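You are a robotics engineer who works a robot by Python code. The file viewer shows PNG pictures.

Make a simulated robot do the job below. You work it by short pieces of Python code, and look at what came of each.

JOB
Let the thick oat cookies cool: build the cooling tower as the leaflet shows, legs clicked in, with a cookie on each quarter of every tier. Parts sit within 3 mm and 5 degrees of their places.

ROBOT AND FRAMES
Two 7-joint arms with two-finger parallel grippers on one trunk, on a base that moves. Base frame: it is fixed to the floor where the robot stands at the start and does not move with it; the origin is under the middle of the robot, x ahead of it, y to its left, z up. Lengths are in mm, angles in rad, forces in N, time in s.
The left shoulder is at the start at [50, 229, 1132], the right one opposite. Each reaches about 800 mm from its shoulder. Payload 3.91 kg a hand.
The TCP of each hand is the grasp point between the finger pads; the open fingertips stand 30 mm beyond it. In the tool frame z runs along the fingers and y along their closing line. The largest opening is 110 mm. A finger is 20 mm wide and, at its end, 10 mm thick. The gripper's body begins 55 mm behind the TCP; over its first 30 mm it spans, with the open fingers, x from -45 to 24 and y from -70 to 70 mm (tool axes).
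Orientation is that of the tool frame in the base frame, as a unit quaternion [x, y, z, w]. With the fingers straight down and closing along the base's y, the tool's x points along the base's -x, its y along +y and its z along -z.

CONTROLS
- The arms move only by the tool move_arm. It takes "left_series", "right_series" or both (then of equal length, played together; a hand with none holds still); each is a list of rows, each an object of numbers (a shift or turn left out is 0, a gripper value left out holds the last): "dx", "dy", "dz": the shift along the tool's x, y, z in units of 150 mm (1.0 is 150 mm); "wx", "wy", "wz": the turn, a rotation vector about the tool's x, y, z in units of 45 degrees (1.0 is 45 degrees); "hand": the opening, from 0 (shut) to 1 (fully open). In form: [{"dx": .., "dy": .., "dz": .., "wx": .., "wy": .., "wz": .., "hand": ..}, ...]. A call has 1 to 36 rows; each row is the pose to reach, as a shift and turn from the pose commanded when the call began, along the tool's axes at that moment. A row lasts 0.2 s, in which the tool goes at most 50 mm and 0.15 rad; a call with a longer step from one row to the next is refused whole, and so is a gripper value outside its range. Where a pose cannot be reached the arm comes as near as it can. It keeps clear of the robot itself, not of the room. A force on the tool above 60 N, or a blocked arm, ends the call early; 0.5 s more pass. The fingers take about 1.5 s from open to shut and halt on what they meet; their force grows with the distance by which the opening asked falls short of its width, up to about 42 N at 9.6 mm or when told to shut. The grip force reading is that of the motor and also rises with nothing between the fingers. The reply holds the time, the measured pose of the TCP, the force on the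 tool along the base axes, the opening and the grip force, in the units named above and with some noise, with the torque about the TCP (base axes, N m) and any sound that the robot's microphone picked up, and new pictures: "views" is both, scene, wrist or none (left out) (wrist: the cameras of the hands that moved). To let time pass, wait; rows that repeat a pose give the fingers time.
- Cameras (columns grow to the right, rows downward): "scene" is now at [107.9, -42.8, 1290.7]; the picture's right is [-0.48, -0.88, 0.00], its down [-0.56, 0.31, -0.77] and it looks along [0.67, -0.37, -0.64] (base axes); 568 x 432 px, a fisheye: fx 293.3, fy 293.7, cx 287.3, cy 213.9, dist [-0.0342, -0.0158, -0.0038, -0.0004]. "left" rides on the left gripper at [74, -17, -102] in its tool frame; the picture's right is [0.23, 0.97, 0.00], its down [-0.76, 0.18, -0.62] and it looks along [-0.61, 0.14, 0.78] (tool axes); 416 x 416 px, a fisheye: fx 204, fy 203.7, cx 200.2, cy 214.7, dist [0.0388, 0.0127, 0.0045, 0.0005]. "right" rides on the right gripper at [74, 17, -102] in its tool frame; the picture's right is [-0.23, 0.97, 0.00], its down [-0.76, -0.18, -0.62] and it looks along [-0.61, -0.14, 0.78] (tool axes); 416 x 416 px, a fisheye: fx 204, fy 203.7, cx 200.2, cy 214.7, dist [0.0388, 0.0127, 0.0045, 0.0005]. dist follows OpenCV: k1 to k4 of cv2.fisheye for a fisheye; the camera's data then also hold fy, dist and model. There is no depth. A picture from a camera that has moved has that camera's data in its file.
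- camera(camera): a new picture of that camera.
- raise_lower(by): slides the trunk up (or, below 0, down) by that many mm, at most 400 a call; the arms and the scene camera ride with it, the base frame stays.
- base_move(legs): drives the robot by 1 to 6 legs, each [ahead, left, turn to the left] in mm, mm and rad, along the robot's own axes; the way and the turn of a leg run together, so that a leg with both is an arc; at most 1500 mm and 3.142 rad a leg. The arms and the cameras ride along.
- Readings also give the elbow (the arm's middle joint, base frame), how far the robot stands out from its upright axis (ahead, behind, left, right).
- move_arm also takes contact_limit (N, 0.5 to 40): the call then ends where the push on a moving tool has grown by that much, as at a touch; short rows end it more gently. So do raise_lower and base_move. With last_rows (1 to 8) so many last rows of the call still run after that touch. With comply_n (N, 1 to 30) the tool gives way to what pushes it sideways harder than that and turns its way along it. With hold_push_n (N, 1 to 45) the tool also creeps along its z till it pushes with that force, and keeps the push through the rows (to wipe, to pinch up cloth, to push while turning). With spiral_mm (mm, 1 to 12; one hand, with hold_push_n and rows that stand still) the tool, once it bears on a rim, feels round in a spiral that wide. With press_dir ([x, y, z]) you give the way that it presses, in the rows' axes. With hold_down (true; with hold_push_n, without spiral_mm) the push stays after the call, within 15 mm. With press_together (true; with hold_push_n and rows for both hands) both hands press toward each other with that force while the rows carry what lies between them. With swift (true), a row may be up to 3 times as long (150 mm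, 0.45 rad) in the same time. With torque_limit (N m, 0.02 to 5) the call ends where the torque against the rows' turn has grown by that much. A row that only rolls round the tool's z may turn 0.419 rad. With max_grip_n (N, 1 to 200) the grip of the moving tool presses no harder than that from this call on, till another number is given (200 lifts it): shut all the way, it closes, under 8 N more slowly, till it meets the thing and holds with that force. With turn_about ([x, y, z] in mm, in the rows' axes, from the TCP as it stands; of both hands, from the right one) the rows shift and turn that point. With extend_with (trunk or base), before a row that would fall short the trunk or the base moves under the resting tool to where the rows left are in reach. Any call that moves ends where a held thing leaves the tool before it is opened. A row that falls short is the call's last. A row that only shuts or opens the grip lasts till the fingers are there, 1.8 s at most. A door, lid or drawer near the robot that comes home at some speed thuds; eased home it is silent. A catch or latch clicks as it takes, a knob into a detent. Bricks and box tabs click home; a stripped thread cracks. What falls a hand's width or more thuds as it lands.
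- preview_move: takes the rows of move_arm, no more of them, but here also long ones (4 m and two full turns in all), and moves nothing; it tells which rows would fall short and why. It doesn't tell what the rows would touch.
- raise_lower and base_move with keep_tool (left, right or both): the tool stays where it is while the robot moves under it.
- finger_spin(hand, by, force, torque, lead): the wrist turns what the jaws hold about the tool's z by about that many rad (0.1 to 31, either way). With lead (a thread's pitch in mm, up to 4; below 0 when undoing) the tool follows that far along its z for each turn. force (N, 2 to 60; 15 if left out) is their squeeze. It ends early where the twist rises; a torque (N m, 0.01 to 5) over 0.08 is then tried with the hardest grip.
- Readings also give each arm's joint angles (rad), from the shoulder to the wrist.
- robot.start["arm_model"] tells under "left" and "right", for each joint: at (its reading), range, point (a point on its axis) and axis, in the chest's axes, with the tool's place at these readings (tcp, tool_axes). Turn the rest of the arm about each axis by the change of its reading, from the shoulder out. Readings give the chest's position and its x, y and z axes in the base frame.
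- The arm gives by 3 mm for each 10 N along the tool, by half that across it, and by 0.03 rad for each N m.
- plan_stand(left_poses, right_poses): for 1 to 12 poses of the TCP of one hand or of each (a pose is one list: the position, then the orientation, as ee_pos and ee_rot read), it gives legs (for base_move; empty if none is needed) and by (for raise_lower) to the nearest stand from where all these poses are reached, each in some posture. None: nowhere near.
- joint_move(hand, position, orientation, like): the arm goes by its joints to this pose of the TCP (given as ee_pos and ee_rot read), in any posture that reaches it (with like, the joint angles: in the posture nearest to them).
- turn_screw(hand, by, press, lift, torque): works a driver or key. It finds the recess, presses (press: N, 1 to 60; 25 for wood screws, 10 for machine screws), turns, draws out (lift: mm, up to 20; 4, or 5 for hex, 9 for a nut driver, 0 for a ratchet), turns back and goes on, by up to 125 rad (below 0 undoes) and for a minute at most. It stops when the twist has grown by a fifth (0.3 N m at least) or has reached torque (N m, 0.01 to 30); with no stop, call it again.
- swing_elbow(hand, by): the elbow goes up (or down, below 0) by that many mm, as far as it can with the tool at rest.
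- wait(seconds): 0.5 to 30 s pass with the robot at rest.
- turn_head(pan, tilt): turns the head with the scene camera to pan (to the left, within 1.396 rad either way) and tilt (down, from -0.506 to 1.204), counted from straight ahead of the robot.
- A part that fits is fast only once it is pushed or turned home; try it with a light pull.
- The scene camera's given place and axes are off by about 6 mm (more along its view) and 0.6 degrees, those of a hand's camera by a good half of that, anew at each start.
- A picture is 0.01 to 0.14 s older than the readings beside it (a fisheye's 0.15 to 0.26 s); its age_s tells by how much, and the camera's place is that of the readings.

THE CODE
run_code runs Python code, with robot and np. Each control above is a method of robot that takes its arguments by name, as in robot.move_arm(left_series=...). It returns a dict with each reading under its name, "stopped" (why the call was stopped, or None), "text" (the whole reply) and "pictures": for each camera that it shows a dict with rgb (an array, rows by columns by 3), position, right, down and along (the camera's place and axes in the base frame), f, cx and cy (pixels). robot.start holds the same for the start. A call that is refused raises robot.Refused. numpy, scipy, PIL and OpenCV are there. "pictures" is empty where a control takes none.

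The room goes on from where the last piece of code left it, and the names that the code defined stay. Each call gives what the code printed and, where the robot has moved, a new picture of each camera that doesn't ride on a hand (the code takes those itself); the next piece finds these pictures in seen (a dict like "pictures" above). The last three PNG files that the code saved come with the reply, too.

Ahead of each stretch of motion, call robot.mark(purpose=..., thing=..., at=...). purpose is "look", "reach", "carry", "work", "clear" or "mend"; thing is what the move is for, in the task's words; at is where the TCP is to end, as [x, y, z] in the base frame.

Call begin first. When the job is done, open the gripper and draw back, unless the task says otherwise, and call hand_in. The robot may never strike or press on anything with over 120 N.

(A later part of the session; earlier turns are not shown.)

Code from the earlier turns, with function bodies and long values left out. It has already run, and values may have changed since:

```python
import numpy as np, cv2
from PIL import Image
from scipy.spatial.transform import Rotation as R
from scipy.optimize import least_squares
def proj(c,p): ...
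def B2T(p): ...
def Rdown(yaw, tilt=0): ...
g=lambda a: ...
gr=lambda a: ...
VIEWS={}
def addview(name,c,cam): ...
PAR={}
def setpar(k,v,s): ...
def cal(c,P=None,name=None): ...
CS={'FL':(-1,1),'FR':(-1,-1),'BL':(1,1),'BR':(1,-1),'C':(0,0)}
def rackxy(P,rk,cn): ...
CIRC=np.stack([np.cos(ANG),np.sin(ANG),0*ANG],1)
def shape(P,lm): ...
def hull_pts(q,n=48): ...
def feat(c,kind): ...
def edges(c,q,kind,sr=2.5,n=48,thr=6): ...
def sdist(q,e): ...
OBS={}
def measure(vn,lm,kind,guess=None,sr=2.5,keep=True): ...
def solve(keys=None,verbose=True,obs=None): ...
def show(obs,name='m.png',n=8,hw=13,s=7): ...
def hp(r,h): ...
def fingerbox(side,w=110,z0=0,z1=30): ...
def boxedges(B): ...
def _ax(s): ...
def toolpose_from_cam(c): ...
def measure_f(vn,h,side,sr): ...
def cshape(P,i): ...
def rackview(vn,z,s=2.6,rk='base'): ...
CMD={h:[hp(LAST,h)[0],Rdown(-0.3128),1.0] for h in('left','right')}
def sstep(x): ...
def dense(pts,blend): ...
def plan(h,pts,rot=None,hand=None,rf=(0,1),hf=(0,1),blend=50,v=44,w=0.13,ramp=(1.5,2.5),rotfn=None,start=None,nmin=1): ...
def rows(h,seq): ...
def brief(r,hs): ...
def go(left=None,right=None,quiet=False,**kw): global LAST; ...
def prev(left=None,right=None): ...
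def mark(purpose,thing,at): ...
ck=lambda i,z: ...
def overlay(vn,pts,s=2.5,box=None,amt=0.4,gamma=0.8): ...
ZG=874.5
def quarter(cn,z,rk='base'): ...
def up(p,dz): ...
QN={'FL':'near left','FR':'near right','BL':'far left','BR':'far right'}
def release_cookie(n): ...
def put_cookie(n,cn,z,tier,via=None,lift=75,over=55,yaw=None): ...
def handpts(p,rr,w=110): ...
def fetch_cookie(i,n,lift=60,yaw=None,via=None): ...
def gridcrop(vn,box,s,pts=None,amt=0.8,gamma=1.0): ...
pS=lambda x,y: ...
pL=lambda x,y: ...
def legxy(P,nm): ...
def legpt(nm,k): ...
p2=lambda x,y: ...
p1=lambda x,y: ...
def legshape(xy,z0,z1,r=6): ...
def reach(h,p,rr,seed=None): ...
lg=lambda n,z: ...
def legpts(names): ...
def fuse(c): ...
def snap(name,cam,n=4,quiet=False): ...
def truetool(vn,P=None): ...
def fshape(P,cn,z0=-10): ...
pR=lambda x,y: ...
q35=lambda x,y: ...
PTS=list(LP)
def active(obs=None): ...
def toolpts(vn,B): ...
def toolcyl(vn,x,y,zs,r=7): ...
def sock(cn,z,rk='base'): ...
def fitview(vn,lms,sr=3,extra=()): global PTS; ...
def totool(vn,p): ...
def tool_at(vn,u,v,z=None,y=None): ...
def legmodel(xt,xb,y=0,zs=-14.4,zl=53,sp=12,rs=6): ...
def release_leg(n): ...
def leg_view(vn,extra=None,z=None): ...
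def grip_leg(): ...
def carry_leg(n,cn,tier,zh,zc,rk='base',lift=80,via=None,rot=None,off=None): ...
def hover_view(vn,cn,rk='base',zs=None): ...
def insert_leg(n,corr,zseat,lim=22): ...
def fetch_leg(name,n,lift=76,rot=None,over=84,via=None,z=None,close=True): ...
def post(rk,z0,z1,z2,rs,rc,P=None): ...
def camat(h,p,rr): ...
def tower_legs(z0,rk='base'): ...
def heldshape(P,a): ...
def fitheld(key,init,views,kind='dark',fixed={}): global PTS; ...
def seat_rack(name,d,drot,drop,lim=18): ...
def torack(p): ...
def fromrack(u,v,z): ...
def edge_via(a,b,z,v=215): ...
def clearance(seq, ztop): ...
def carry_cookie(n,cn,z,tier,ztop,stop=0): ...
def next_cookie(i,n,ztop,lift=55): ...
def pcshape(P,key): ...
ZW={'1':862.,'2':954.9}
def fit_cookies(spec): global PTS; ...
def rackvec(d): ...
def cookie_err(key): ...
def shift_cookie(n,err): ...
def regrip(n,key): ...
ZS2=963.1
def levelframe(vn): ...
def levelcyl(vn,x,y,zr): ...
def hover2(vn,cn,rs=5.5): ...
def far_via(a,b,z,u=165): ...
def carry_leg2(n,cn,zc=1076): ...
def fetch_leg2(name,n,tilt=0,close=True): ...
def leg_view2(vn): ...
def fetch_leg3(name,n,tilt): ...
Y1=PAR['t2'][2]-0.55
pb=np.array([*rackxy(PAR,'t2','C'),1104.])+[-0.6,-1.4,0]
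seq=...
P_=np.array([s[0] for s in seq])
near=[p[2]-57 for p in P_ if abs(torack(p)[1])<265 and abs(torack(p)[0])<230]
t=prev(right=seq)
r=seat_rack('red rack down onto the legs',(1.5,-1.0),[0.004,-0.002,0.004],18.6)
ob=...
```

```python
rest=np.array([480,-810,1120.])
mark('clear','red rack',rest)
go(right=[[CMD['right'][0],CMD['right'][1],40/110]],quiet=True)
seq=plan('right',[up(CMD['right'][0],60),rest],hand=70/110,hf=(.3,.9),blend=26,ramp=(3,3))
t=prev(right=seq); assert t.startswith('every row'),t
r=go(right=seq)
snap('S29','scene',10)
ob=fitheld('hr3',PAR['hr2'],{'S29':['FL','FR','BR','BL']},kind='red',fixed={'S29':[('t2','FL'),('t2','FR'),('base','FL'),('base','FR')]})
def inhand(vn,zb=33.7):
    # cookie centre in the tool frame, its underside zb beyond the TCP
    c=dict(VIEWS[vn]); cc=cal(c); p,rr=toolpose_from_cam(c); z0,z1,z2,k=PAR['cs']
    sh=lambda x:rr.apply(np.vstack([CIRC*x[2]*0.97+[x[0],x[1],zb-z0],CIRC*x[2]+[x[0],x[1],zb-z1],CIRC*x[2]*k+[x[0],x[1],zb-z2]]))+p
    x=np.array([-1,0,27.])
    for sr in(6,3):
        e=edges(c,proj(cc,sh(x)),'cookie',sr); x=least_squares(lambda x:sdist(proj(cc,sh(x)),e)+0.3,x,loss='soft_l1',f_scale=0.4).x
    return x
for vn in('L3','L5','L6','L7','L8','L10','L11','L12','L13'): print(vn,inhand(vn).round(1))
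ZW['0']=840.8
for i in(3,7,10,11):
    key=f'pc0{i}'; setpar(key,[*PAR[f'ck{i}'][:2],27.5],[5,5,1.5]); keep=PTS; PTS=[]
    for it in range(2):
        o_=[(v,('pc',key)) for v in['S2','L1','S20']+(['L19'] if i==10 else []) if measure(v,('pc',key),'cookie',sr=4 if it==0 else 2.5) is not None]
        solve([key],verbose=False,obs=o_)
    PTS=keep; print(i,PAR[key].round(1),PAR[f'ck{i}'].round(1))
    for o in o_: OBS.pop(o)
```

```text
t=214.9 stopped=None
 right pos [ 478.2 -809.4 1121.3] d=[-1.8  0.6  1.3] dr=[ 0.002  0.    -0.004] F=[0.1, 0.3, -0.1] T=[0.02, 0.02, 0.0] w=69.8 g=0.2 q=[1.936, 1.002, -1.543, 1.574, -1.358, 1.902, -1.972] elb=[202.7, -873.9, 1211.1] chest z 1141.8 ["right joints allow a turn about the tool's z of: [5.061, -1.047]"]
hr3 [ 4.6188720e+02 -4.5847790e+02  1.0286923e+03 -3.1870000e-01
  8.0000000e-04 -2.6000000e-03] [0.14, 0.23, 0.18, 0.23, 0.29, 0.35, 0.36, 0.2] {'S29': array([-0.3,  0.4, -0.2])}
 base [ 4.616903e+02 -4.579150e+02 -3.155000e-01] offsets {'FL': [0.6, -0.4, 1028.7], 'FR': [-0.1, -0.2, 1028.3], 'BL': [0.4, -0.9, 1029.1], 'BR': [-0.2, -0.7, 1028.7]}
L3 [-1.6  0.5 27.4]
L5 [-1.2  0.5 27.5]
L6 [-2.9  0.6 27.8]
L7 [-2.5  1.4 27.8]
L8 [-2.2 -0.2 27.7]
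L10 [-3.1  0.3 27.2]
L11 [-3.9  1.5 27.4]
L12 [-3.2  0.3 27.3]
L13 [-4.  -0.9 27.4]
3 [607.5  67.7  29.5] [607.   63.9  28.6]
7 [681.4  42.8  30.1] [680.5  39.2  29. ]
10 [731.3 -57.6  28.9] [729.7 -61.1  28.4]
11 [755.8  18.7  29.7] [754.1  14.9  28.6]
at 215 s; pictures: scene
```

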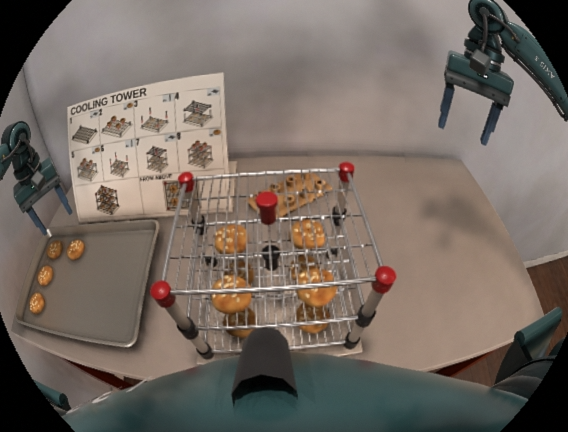

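```python
for i in(3,7,10,11): PAR[f'ck{i}']=PAR[f'ck{i}']+[2.8,2.8,0]
ZW['3']=1046.7; ZT3=1080.5; HERR=np.array([0.6,-0.85])
def carry3(n,cn,ih,stop=0):
    q=quarter(cn,ZT3)+[0.2,-0.5,0]-CMD['left'][1].apply([ih[0],ih[1],0])*[1,1,0]-rackvec(HERR)
    mark('carry',f'cookie {n} to the {QN[cn]} quarter of the top tier',q)
    p0=CMD['left'][0]; zc=ZT3+(58 if cn[1]=='R' else 42)
    seq=plan('left',[up(p0,55),edge_via(p0,q,zc),np.array([q[0],q[1],zc]),up(q,stop)],blend=[35,60,28],ramp=(2,5))
    t=prev(left=seq); assert t.startswith('every row'),t
    c=clearance(seq,1049); print(' rim clearance',c,len(seq)); assert c>15
    r=go(left=seq); assert not r['stopped'] and r['left_width']>44
    return q
mark('reach','cookie 9 on the tray',ck(10,ZG))
seq=plan('left',[ck(10,ZG)],ramp=(1.5,4)); seq+=[[seq[-1][0],seq[-1][1],0.0]]
r=go(left=seq,max_grip_n=4); assert 46<r['left_width']<58
snap('L20','left'); ih=inhand('L20'); print('in hand',ih.round(1))
q=carry3(9,'BR',ih,stop=6)
snap('L21','left'); print('in hand',inhand('L21').round(1))
def top_check(vn,cns):
    ob=[(vn,('held',('hr3',c))) for c in cns if measure(vn,('held',('hr3',c)),'red',sr=4) is not None]
    global PTS
    keep=PTS; PTS=[]; solve(['v_'+vn],verbose=False,obs=ob); PTS=keep
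    p,rr=truetool(vn); ih=inhand(vn); w=p+rr.apply([ih[0],ih[1],25])
    print(' cookie at',(torack(w)-torack(PAR['hr3'][:2])).round(1),'TCP z',p[2].round(1))
    return torack(w)-torack(PAR['hr3'][:2])
e=top_check('L21',['FR','BR','FL'])
Image.fromarray(overlay('L21',[heldshape(PAR,('hr3',c)) for c in QN],3,(0,0,416,280))).save('a.png')
```

```text
t=217.7 stopped=None
 left pos [731.  -58.9 873.9] d=[-1.5 -0.6 -0.6] dr=[0.    0.    0.002] F=[0.4, 0.3, 2.4] T=[-0.01, 0.02, 0.0] w=52.5 g=5.8 q=[1.318, 1.187, -1.473, 1.417, -1.644, 1.419, -2.126] elb=[468.4, 79.2, 1111.0] chest z 1141.8 ["left joints allow a turn about the tool's z of: [0.873, -5.061]"]
  L20 cam TCP - cmd [-0.7 -0.6  0.2] rot [0.0009 0.0002 0.0012]
in hand [-1.   0.8 27.8]
 rim clearance 53.9 20
t=222.2 stopped=None
 left pos [ 482.6 -526.7 1083.5] d=[-2.9 -1.1 -3. ] dr=[0.    0.    0.002] F=[-0.7, -0.3, -1.1] T=[-0.02, 0.0, 0.0] w=52.5 g=5.8 q=[1.962, 0.087, -1.588, 1.567, -1.182, 1.59, -0.878] elb=[534.2, -230.7, 1262.9] chest z 1143.0 ["left joints allow a turn about the tool's z of: [2.094, -4.538]"]
  L21 cam TCP - cmd [-1.4 -0.8 -2.6] rot [ 0.0008 -0.0013 -0.0004]
in hand [-0.6  0.8 27.6]
 cookie at [ 41.8 -57.1] TCP z 1083.4
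at 222 s; pictures: scene, a.png
```

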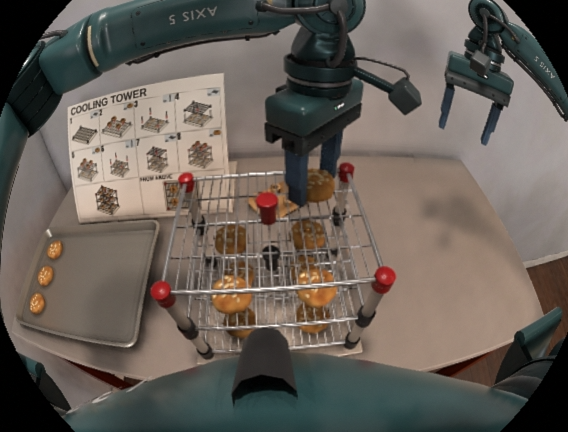

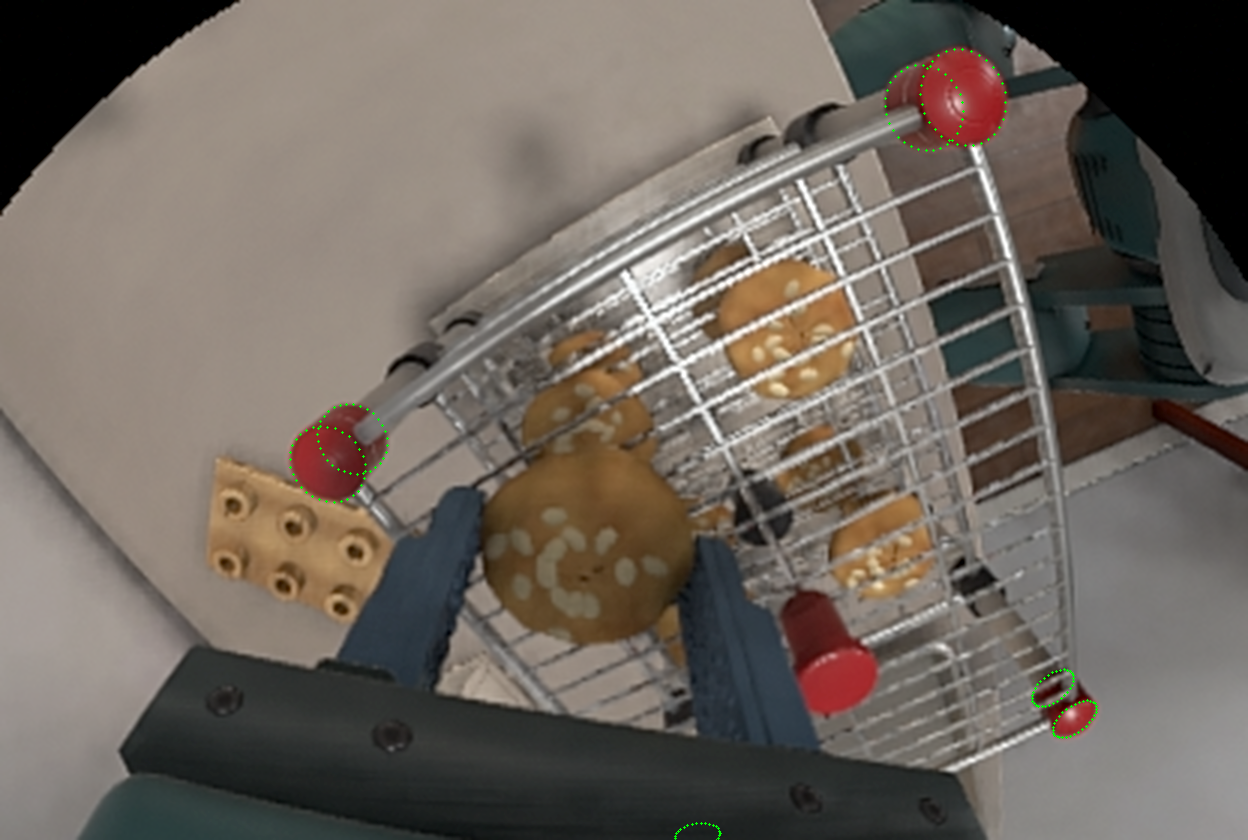

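```python
def setdown(err,drop=9):
    p0=CMD['left'][0].copy(); p=p0-rackvec(err); rr=CMD['left'][1]
    seq=[[up(p,-d),rr,0.] for d in np.arange(0.5,drop+0.1,2.1)]
    r=go(left=seq,contact_limit=2)
    if r['stopped']:
        c=robot.camera(camera='left')['pictures']['left']; c['cam']='left'
        CMD['left'][0]=0.5*(np.array(r['left_ee_pos'])+toolpose_from_cam(c)[0])
    print(' down at',CMD['left'][0].round(1)); return r
r=setdown(e-np.array([44.1,-56.1]))
assert r['stopped']
snap('L22','left'); top_check('L22',['FR','BR','FL'])
release_cookie(9)
next_cookie(11,10,1049,lift=58)
snap('L23','left'); ih=inhand('L23'); print('in hand',ih.round(1))
HERR=np.array([0.,0.])
q=carry3(10,'FR',ih,stop=5)
snap('L24','left'); e=top_check('L24',['FR','BR'])
Image.fromarray(overlay('L24',[heldshape(PAR,('hr3',c)) for c in QN],3,(0,0,416,280))).save('a.png')
```

```text
t=223.7 stopped=stopped in row 5 (left hand): the force on the tool changed by as much as was asked; the commanded pose now lies on the row's line, as far along as the tool got
 left pos [ 487.  -526.4 1079.1] d=[-1.  -1.   1.5] dr=[0.    0.    0.002] F=[1.4, 0.3, -0.2] T=[0.0, 0.02, -0.01] w=52.5 g=6.5 q=[1.951, 0.091, -1.595, 1.567, -1.192, 1.583, -0.883] elb=[534.2, -228.7, 1257.6] chest z 1143.0 ["left joints allow a turn about the tool's z of: [2.094, -4.538]", "stopped in row 5 (left hand): the force on the tool changed by as much as was asked; the commanded pose now lies on the row's line, as far along as the tool got"]
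 down at [ 487.5 -526.3 1078.8]
  L22 cam TCP - cmd [ 0.5  0.1 -0.3] rot [0.0008 0.0003 0.001 ]
 cookie at [ 44.8 -55.8] TCP z 1077.5
 rim clearance 51.5 21
t=230.1 stopped=None
 left pos [757.   16.4 873.9] d=[ 0.1 -1.3 -0.6] dr=[ 0.  0. -0.] F=[-0.6, 0.1, 0.2] T=[0.01, 0.0, 0.02] w=53.6 g=3.6 q=[1.508, 1.187, -1.758, 1.154, -1.492, 1.337, -2.4] elb=[471.8, 73.7, 1128.8] chest z 1142.6 ["left joints allow a turn about the tool's z of: [0.524, -5.411]"]
  L23 cam TCP - cmd [ 0.4 -1.  -0.5] rot [-0.0005 -0.0007 -0.0002]
in hand [-0.   0.4 27.8]
 rim clearance 53.5 22
t=235.0 stopped=None
 left pos [ 403.6 -499.8 1087. ] d=[ 0.8 -1.3  1.5] dr=[0.    0.    0.002] F=[0.1, 0.1, 0.4] T=[0.02, 0.01, -0.01] w=53.6 g=3.9 q=[2.046, 0.096, -1.553, 1.829, -1.098, 1.513, -0.635] elb=[521.0, -224.6, 1286.5] chest z 1143.3 ["left joints allow a turn about the tool's z of: [2.443, -4.014]"]
  L24 cam TCP - cmd [ 1.4 -1.7  0.2] rot [ 0.001  -0.0004 -0.0004]
 cookie at [-42.6 -58.1] TCP z 1084.6
at 235 s; pictures: scene, a.png
```

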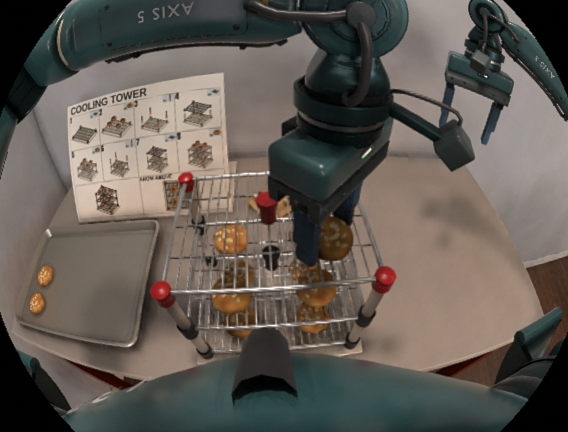

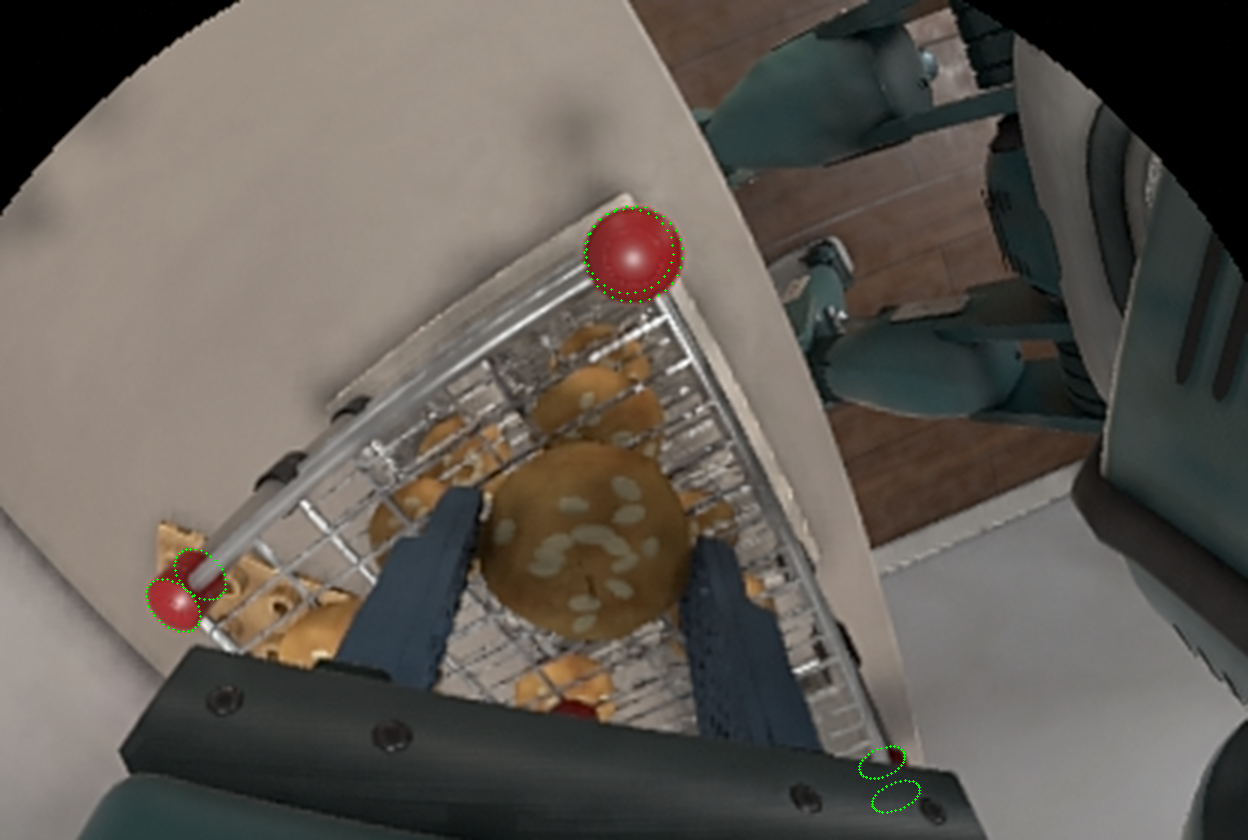

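```python
r=setdown(e-np.array([-44.1,-56.1]),drop=12); assert r['stopped']
snap('L25','left'); top_check('L25',['FR','BR'])
release_cookie(10)
ZT3=1079.5
for n,i,cn,lift in[(11,7,'BL',58),(12,3,'FL',48)]:
    next_cookie(i,n,1049,lift=lift)
    snap(f'La{n}','left'); ih=inhand(f'La{n}'); print('in hand',ih.round(1))
    q=carry3(n,cn,ih,stop=5)
    snap(f'Lb{n}','left'); e=top_check(f'Lb{n}',['FL'])
    err=e-np.array(CS[cn])*[44.1,56.1]; assert np.linalg.norm(err)<5
    r=setdown(err*0.85,drop=12); assert r['stopped']
    snap(f'Lc{n}','left'); top_check(f'Lc{n}',['FL'])
    if n==11: release_cookie(n)
Image.fromarray(np.hstack([overlay(v,[CIRC*26+quarter(c,1055) for c in QN]+[heldshape(PAR,('hr3',c)) for c in QN],2,(0,0,416,280)) for v in('Lc11','Lc12')])).save('a.png')
```

```text
t=236.6 stopped=stopped in row 6 (left hand): the force on the tool changed by as much as was asked; the commanded pose now lies on the row's line, as far along as the tool got
 left pos [ 402.2 -497.2 1078.5] d=[ 0.3 -1.1  4. ] dr=[-0.     0.002 -0.   ] F=[0.2, -0.5, 0.2] T=[-0.01, 0.02, 0.02] w=53.6 g=4.0 q=[2.037, 0.099, -1.56, 1.852, -1.11, 1.499, -0.623] elb=[525.1, -224.4, 1283.4] chest z 1143.2 ["left joints allow a turn about the tool's z of: [2.443, -4.189]", "stopped in row 6 (left hand): the force on the tool changed by as much as was asked; the commanded pose now lies on the row's line, as far along as the tool got"]
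 down at [ 402.  -497.2 1079.3]
  L25 cam TCP - cmd [-0.2  0.   0.8] rot [-0.0021  0.0014 -0.0005]
 cookie at [-45.9 -55.8] TCP z 1077.3
 rim clearance 52.1 21
t=243.7 stopped=None
 left pos [681.5  42.7 875.2] d=[-1.8  0.7  0.7] dr=[ 0.002  0.    -0.   ] F=[0.5, 1.6, 0.7] T=[0.01, 0.01, -0.02] w=52.3 g=4.7 q=[1.47, 1.457, -1.709, 1.504, -1.567, 1.332, -2.313] elb=[402.5, 125.8, 1135.0] chest z 1144.7 ["left joints allow a turn about the tool's z of: [0.698, -5.236]"]
  La11 cam TCP - cmd [-1.8  1.7  0.4] rot [0.0007 0.0003 0.0007]
in hand [-0.3  1.1 27.7]
 rim clearance 35.3 18
t=247.6 stopped=None
 left pos [ 522.7 -420.4 1084.9] d=[ 1.2 -0.5  0.4] dr=[ 0.  0. -0.] F=[-0.1, 0.4, -0.2] T=[0.0, -0.01, -0.02] w=52.3 g=4.6 q=[1.922, 0.44, -1.541, 1.836, -1.216, 1.658, -0.944] elb=[552.3, -122.3, 1241.1] chest z 1142.5 ["left joints allow a turn about the tool's z of: [2.094, -4.538]"]
  Lb11 cam TCP - cmd [ 0.4 -1.3  0.5] rot [-0.0009 -0.0004 -0.0005]
 cookie at [42.8 55.7] TCP z 1086.0
t=249.0 stopped=stopped in row 4 (left hand): the force on the tool changed by as much as was asked; the commanded pose now lies on the row's line, as far along as the tool got
 left pos [ 523.4 -419.9 1081.2] d=[0.8 0.1 7.7] dr=[ 0.002  0.    -0.   ] F=[0.4, 0.4, 0.0] T=[-0.02, 0.06, 0.01] w=52.3 g=5.0 q=[1.913, 0.445, -1.546, 1.841, -1.227, 1.651, -0.946] elb=[549.2, -122.3, 1240.8] chest z 1142.5 ["left joints allow a turn about the tool's z of: [2.094, -4.538]", "stopped in row 4 (left hand): the force on the tool changed by as much as was asked; the commanded pose now lies on the row's line, as far along as the tool got"]
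 down at [ 523.8 -419.4 1080.7]
  Lc11 cam TCP - cmd [ 0.4  0.5 -0.5] rot [0.0005 0.0011 0.0003]
 cookie at [45.2 55.9] TCP z 1079.4
 rim clearance 38.5 18
t=255.4 stopped=None
 left pos [606.9  65.2 873.8] d=[-2.9 -1.5 -0.7] dr=[ 0.002  0.    -0.   ] F=[0.6, 0.4, 0.0] T=[0.0, 0.02, -0.02] w=53.3 g=5.2 q=[1.485, 1.707, -1.735, 1.765, -1.609, 1.325, -2.3] elb=[329.4, 155.2, 1134.1] chest z 1139.9 ["left joints allow a turn about the tool's z of: [0.698, -5.236]"]
  La12 cam TCP - cmd [-1.8 -0.9 -1. ] rot [-0.0006 -0.0004  0.0003]
in hand [-0.8  0.2 27.8]
 rim clearance 35.3 18
t=259.3 stopped=None
 left pos [ 434.4 -392.8 1084.4] d=[-2.4 -0.9 -0.1] dr=[ 0.002  0.    -0.   ] F=[-0.6, -0.4, -0.3] T=[-0.02, -0.03, 0.01] w=53.3 g=4.8 q=[1.913, 0.459, -1.407, 2.124, -1.14, 1.67, -0.648] elb=[550.5, -116.0, 1233.6] chest z 1137.5 ["left joints allow a turn about the tool's z of: [2.443, -4.538]"]
  Lb12 cam TCP - cmd [-2.  -0.5  0.4] rot [-0.0012  0.0022 -0.0001]
 cookie at [-46.   55.3] TCP z 1085.6
t=260.9 stopped=stopped in row 5 (left hand): the force on the tool changed by as much as was asked; the commanded pose now lies on the row's line, as far along as the tool got
 left pos [ 438.5 -391.6 1078.9] d=[-0.   0.2  5.4] dr=[ 0.  0. -0.] F=[0.7, 0.1, 0.3] T=[0.0, 0.0, 0.03] w=53.3 g=4.9 q=[1.901, 0.464, -1.414, 2.129, -1.157, 1.665, -0.653] elb=[553.4, -116.6, 1233.9] chest z 1137.4 ["left joints allow a turn about the tool's z of: [2.443, -4.538]", "stopped in row 5 (left hand): the force on the tool changed by as much as was asked; the commanded pose now lies on the row's line, as far along as the tool got"]
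 down at [ 438.3 -391.4 1079.3]
  Lc12 cam TCP - cmd [-0.2  0.2  0.4] rot [ 0.0001  0.0012 -0.0001]
 cookie at [-43.7  55.1] TCP z 1077.9
at 261 s; pictures: scene, a.png
```

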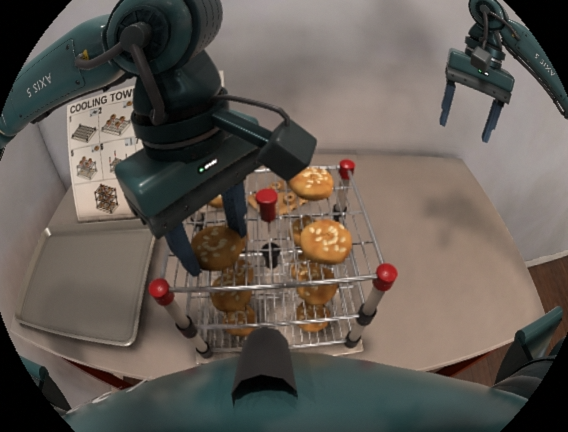

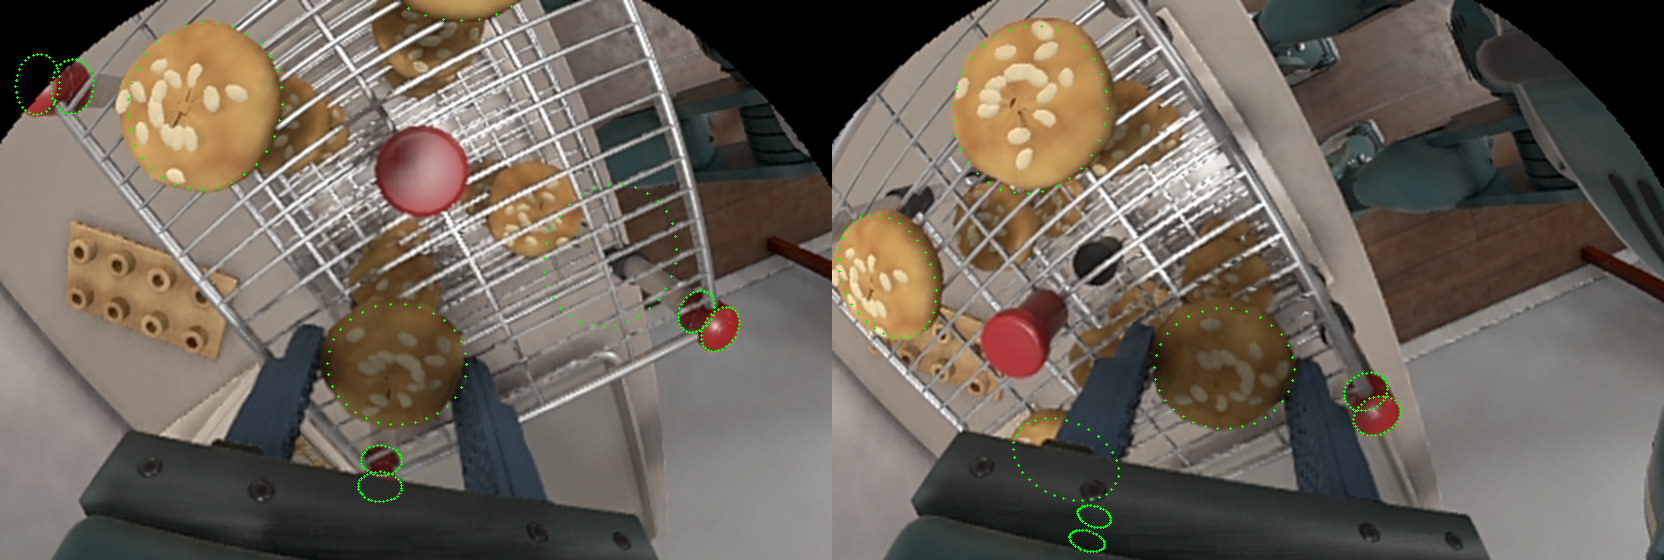

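```python
release_cookie(12)
rest=np.array([545,-140,1140.]); mark('clear','cookie 12',rest)
seq=plan('left',[up(CMD['left'][0],58),rest],hand=90/110,hf=(.35,.95),blend=26,ramp=(3,3))
t=prev(left=seq); assert t.startswith('every row'),t
r=go(left=seq)
snap('S30','scene',10); snap('L30','left',4); snap('R40','right',4)
ob=fitheld('hr4',PAR['hr3'],{'S30':['FL','FR','BR','BL']},kind='red',fixed={'S30':[('t2','FL'),('t2','FR'),('base','FL'),('base','FR')]})
fit_cookies({'pc3'+c:['S30'] for c in QN}); print([(cookie_err('pc3'+c)-torack(PAR['hr4'][:2])).round(1) for c in QN])
Image.fromarray(overlay('S30',None,4.5,(120,120,430,380),gamma=0.85)).save('a.png')
Image.fromarray(np.hstack([overlay('L30',None,2,(0,0,416,300)),overlay('R40',None,2,(0,0,416,300))])).save('b.png')
print(r['text'])
```

```text
t=264.2 stopped=None
 left pos [ 544.  -141.5 1141.2] d=[-1.  -1.5  1.2] dr=[-0.002  0.001  0.002] F=[0.5, -1.2, 0.4] T=[-0.01, 0.01, 0.0] w=88.8 g=0.0 q=[2.084, 1.29, -1.45, 2.07, -1.115, 2.021, -1.461] elb=[433.4, 103.1, 1191.4] chest z 1137.5 ["left joints allow a turn about the tool's z of: [1.396, -4.538]"]
  L30 cam TCP - cmd [-0.6 -1.1  1.1] rot [-0.0046  0.0006  0.0021]
  R40 cam TCP - cmd [-1.9  0.1 -0.3] rot [ 0.0001 -0.0001 -0.002 ]
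hr4 [ 4.6210530e+02 -4.5883340e+02  1.0286017e+03 -3.1410000e-01
  1.2000000e-03 -2.5000000e-03] [0.2, 0.25, 0.17, 0.2, 0.28, 0.37, 0.31, 0.28] {'S30': array([-0.3,  0.5, -0.2])}
 base [ 4.616903e+02 -4.579150e+02 -3.155000e-01] offsets {'FL': [0.2, -1.0, 1028.6], 'FR': [0.5, -1.1, 1028.2], 'BL': [0.3, -0.8, 1029.0], 'BR': [0.6, -0.9, 1028.6]}
pc3FL rack coords [-43.9  53.3] r 27.9
pc3FR rack coords [-45.5 -57.1] r 27.5
pc3BL rack coords [44.6 55.3] r 27.2
pc3BR rack coords [ 45.1 -56.5] r 27.4
[array([-0.5, -2.1]), array([-2.1, -0.3]), array([-0.2, -0.1]), array([0.3, 0.3])]
time: 264.2
left_ee_pos: [544.0, -141.5, 1141.2]
left_ee_rot: [-0.233, 0.972, -0.001, -0.001]
left_wrist_force: [0.5, -1.2, 0.4]
left_wrist_torque: [-0.01, 0.01, 0.0]
left_width: 88.8
left_gripper_force: 0.0
left_joint angles: [2.084, 1.29, -1.45, 2.07, -1.115, 2.021, -1.461]
left_elbow: [433.4, 103.1, 1191.4]
right_ee_pos: [478.9, -808.6, 1120.5]
right_ee_rot: [0.421, 0.907, 0.003, -0.001]
right_wrist_force: [0.2, 0.7, 0.5]
right_wrist_torque: [0.0, 0.0, 0.03]
right_width: 69.8
right_gripper_force: 0.1
right_joint angles: [1.951, 0.995, -1.548, 1.569, -1.351, 1.908, -1.974]
right_elbow: [201.5, -872.0, 1205.6]
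left joints allow a turn about the tool's z of: [1.396, -4.538]
trunk travel left (down, up): [-357.0, 146.0]
robot x, y, heading: [140.4, -350.0, -0.31]
stands out: [514.0, 295.0, 585.0, 540.0]
chest position: [140.5, -351.7, 1137.5]
chest axes: [[0.9515, -0.3077, 0.0], [0.3077, 0.9515, 0.0], [0.0, 0.0, 1.0]]
head pan, tilt: [-0.099, 0.798]
at 264 s; pictures: scene, a.png, b.png
```

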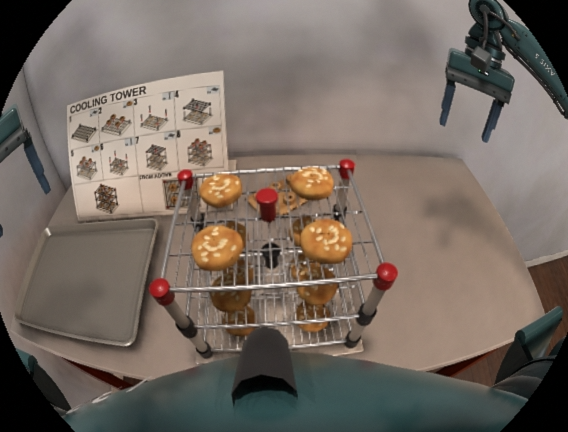

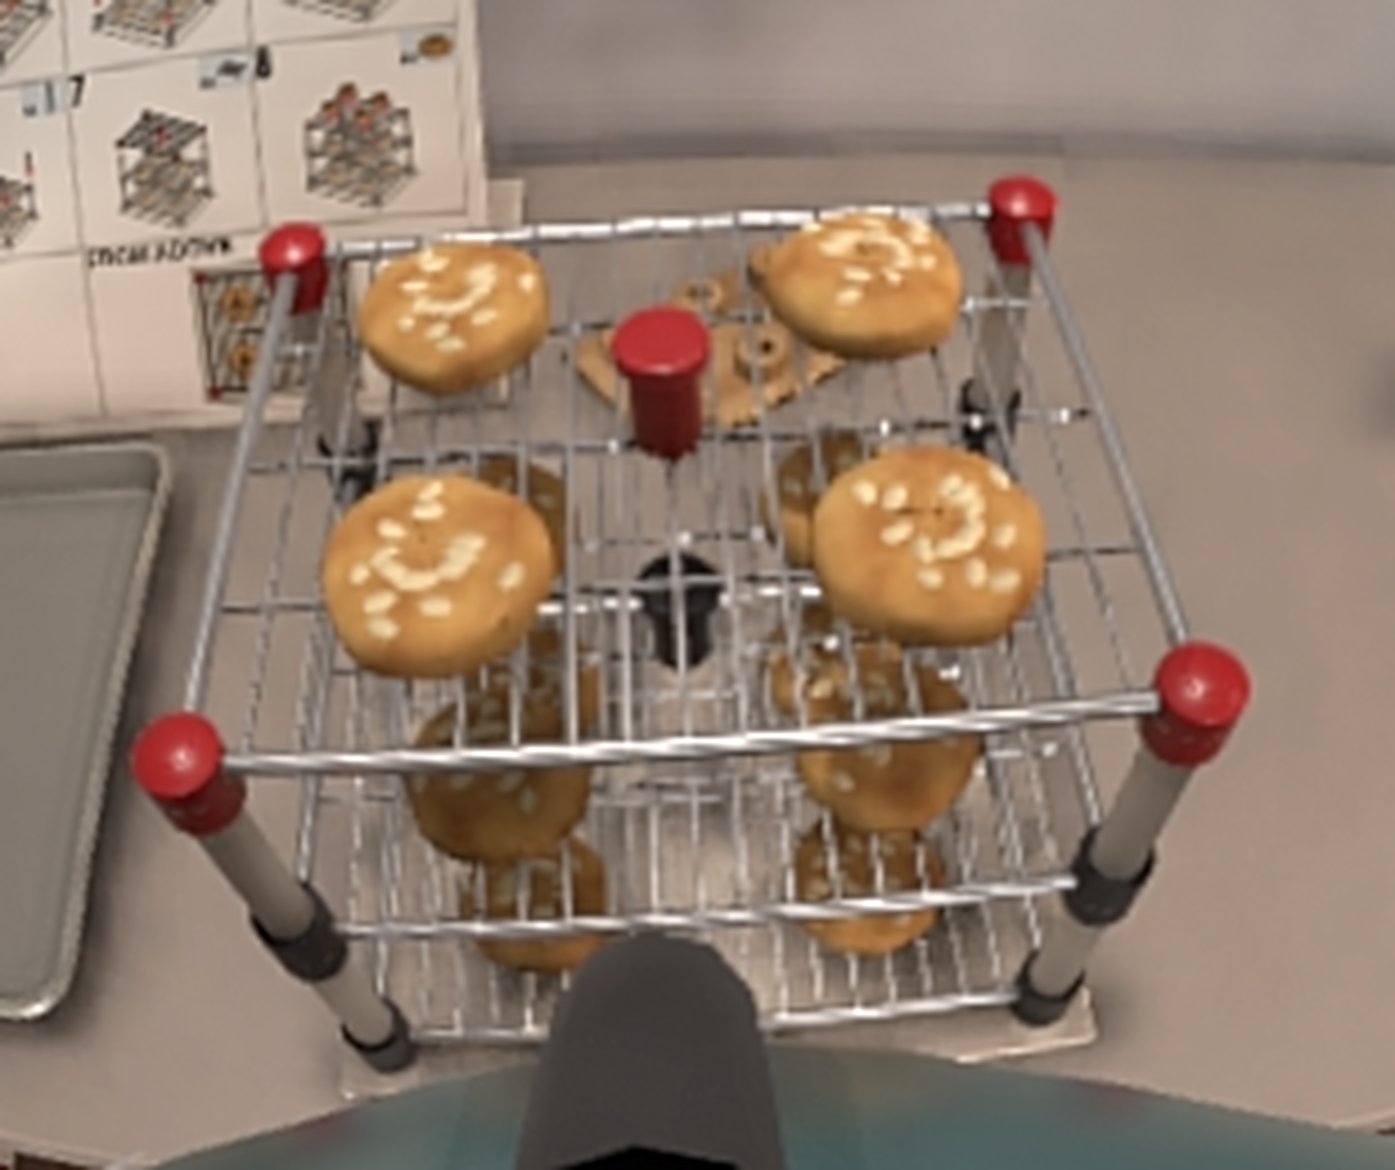

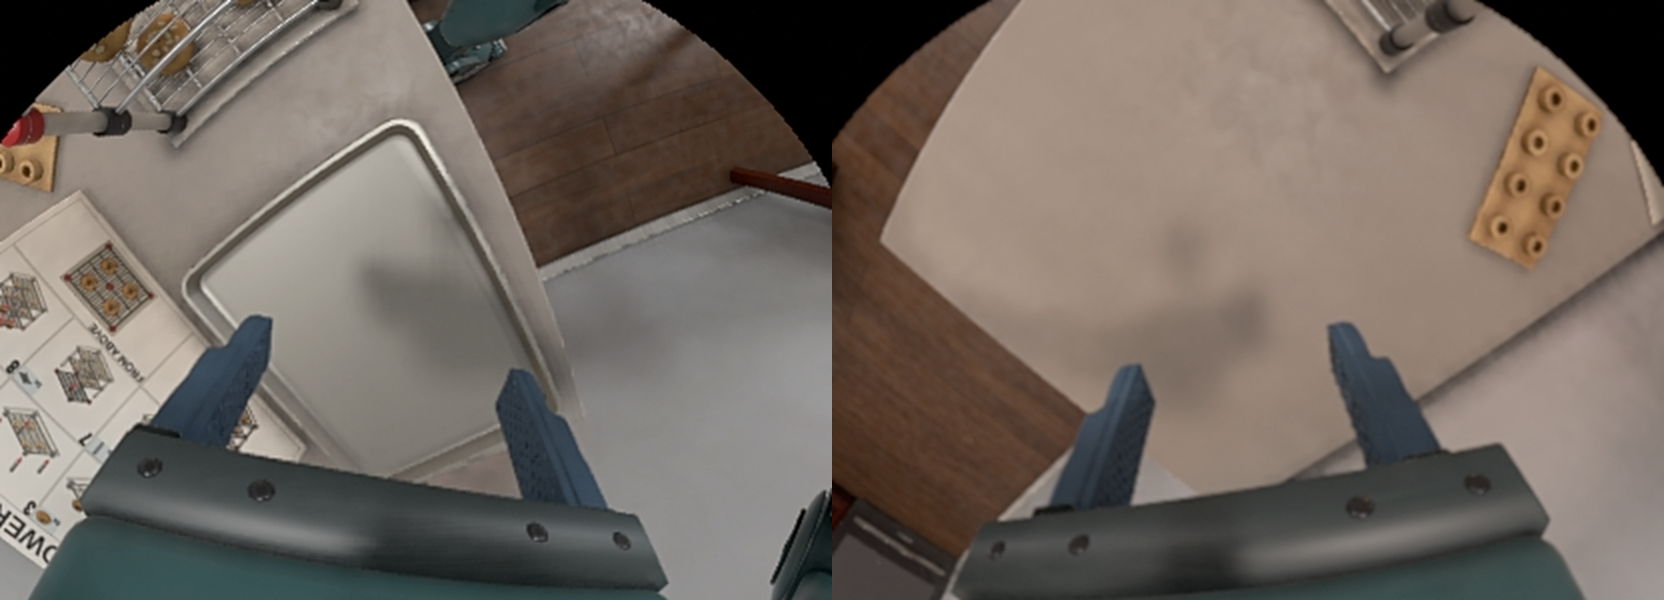

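Request:
hand_in()

```text
Handed in.
```

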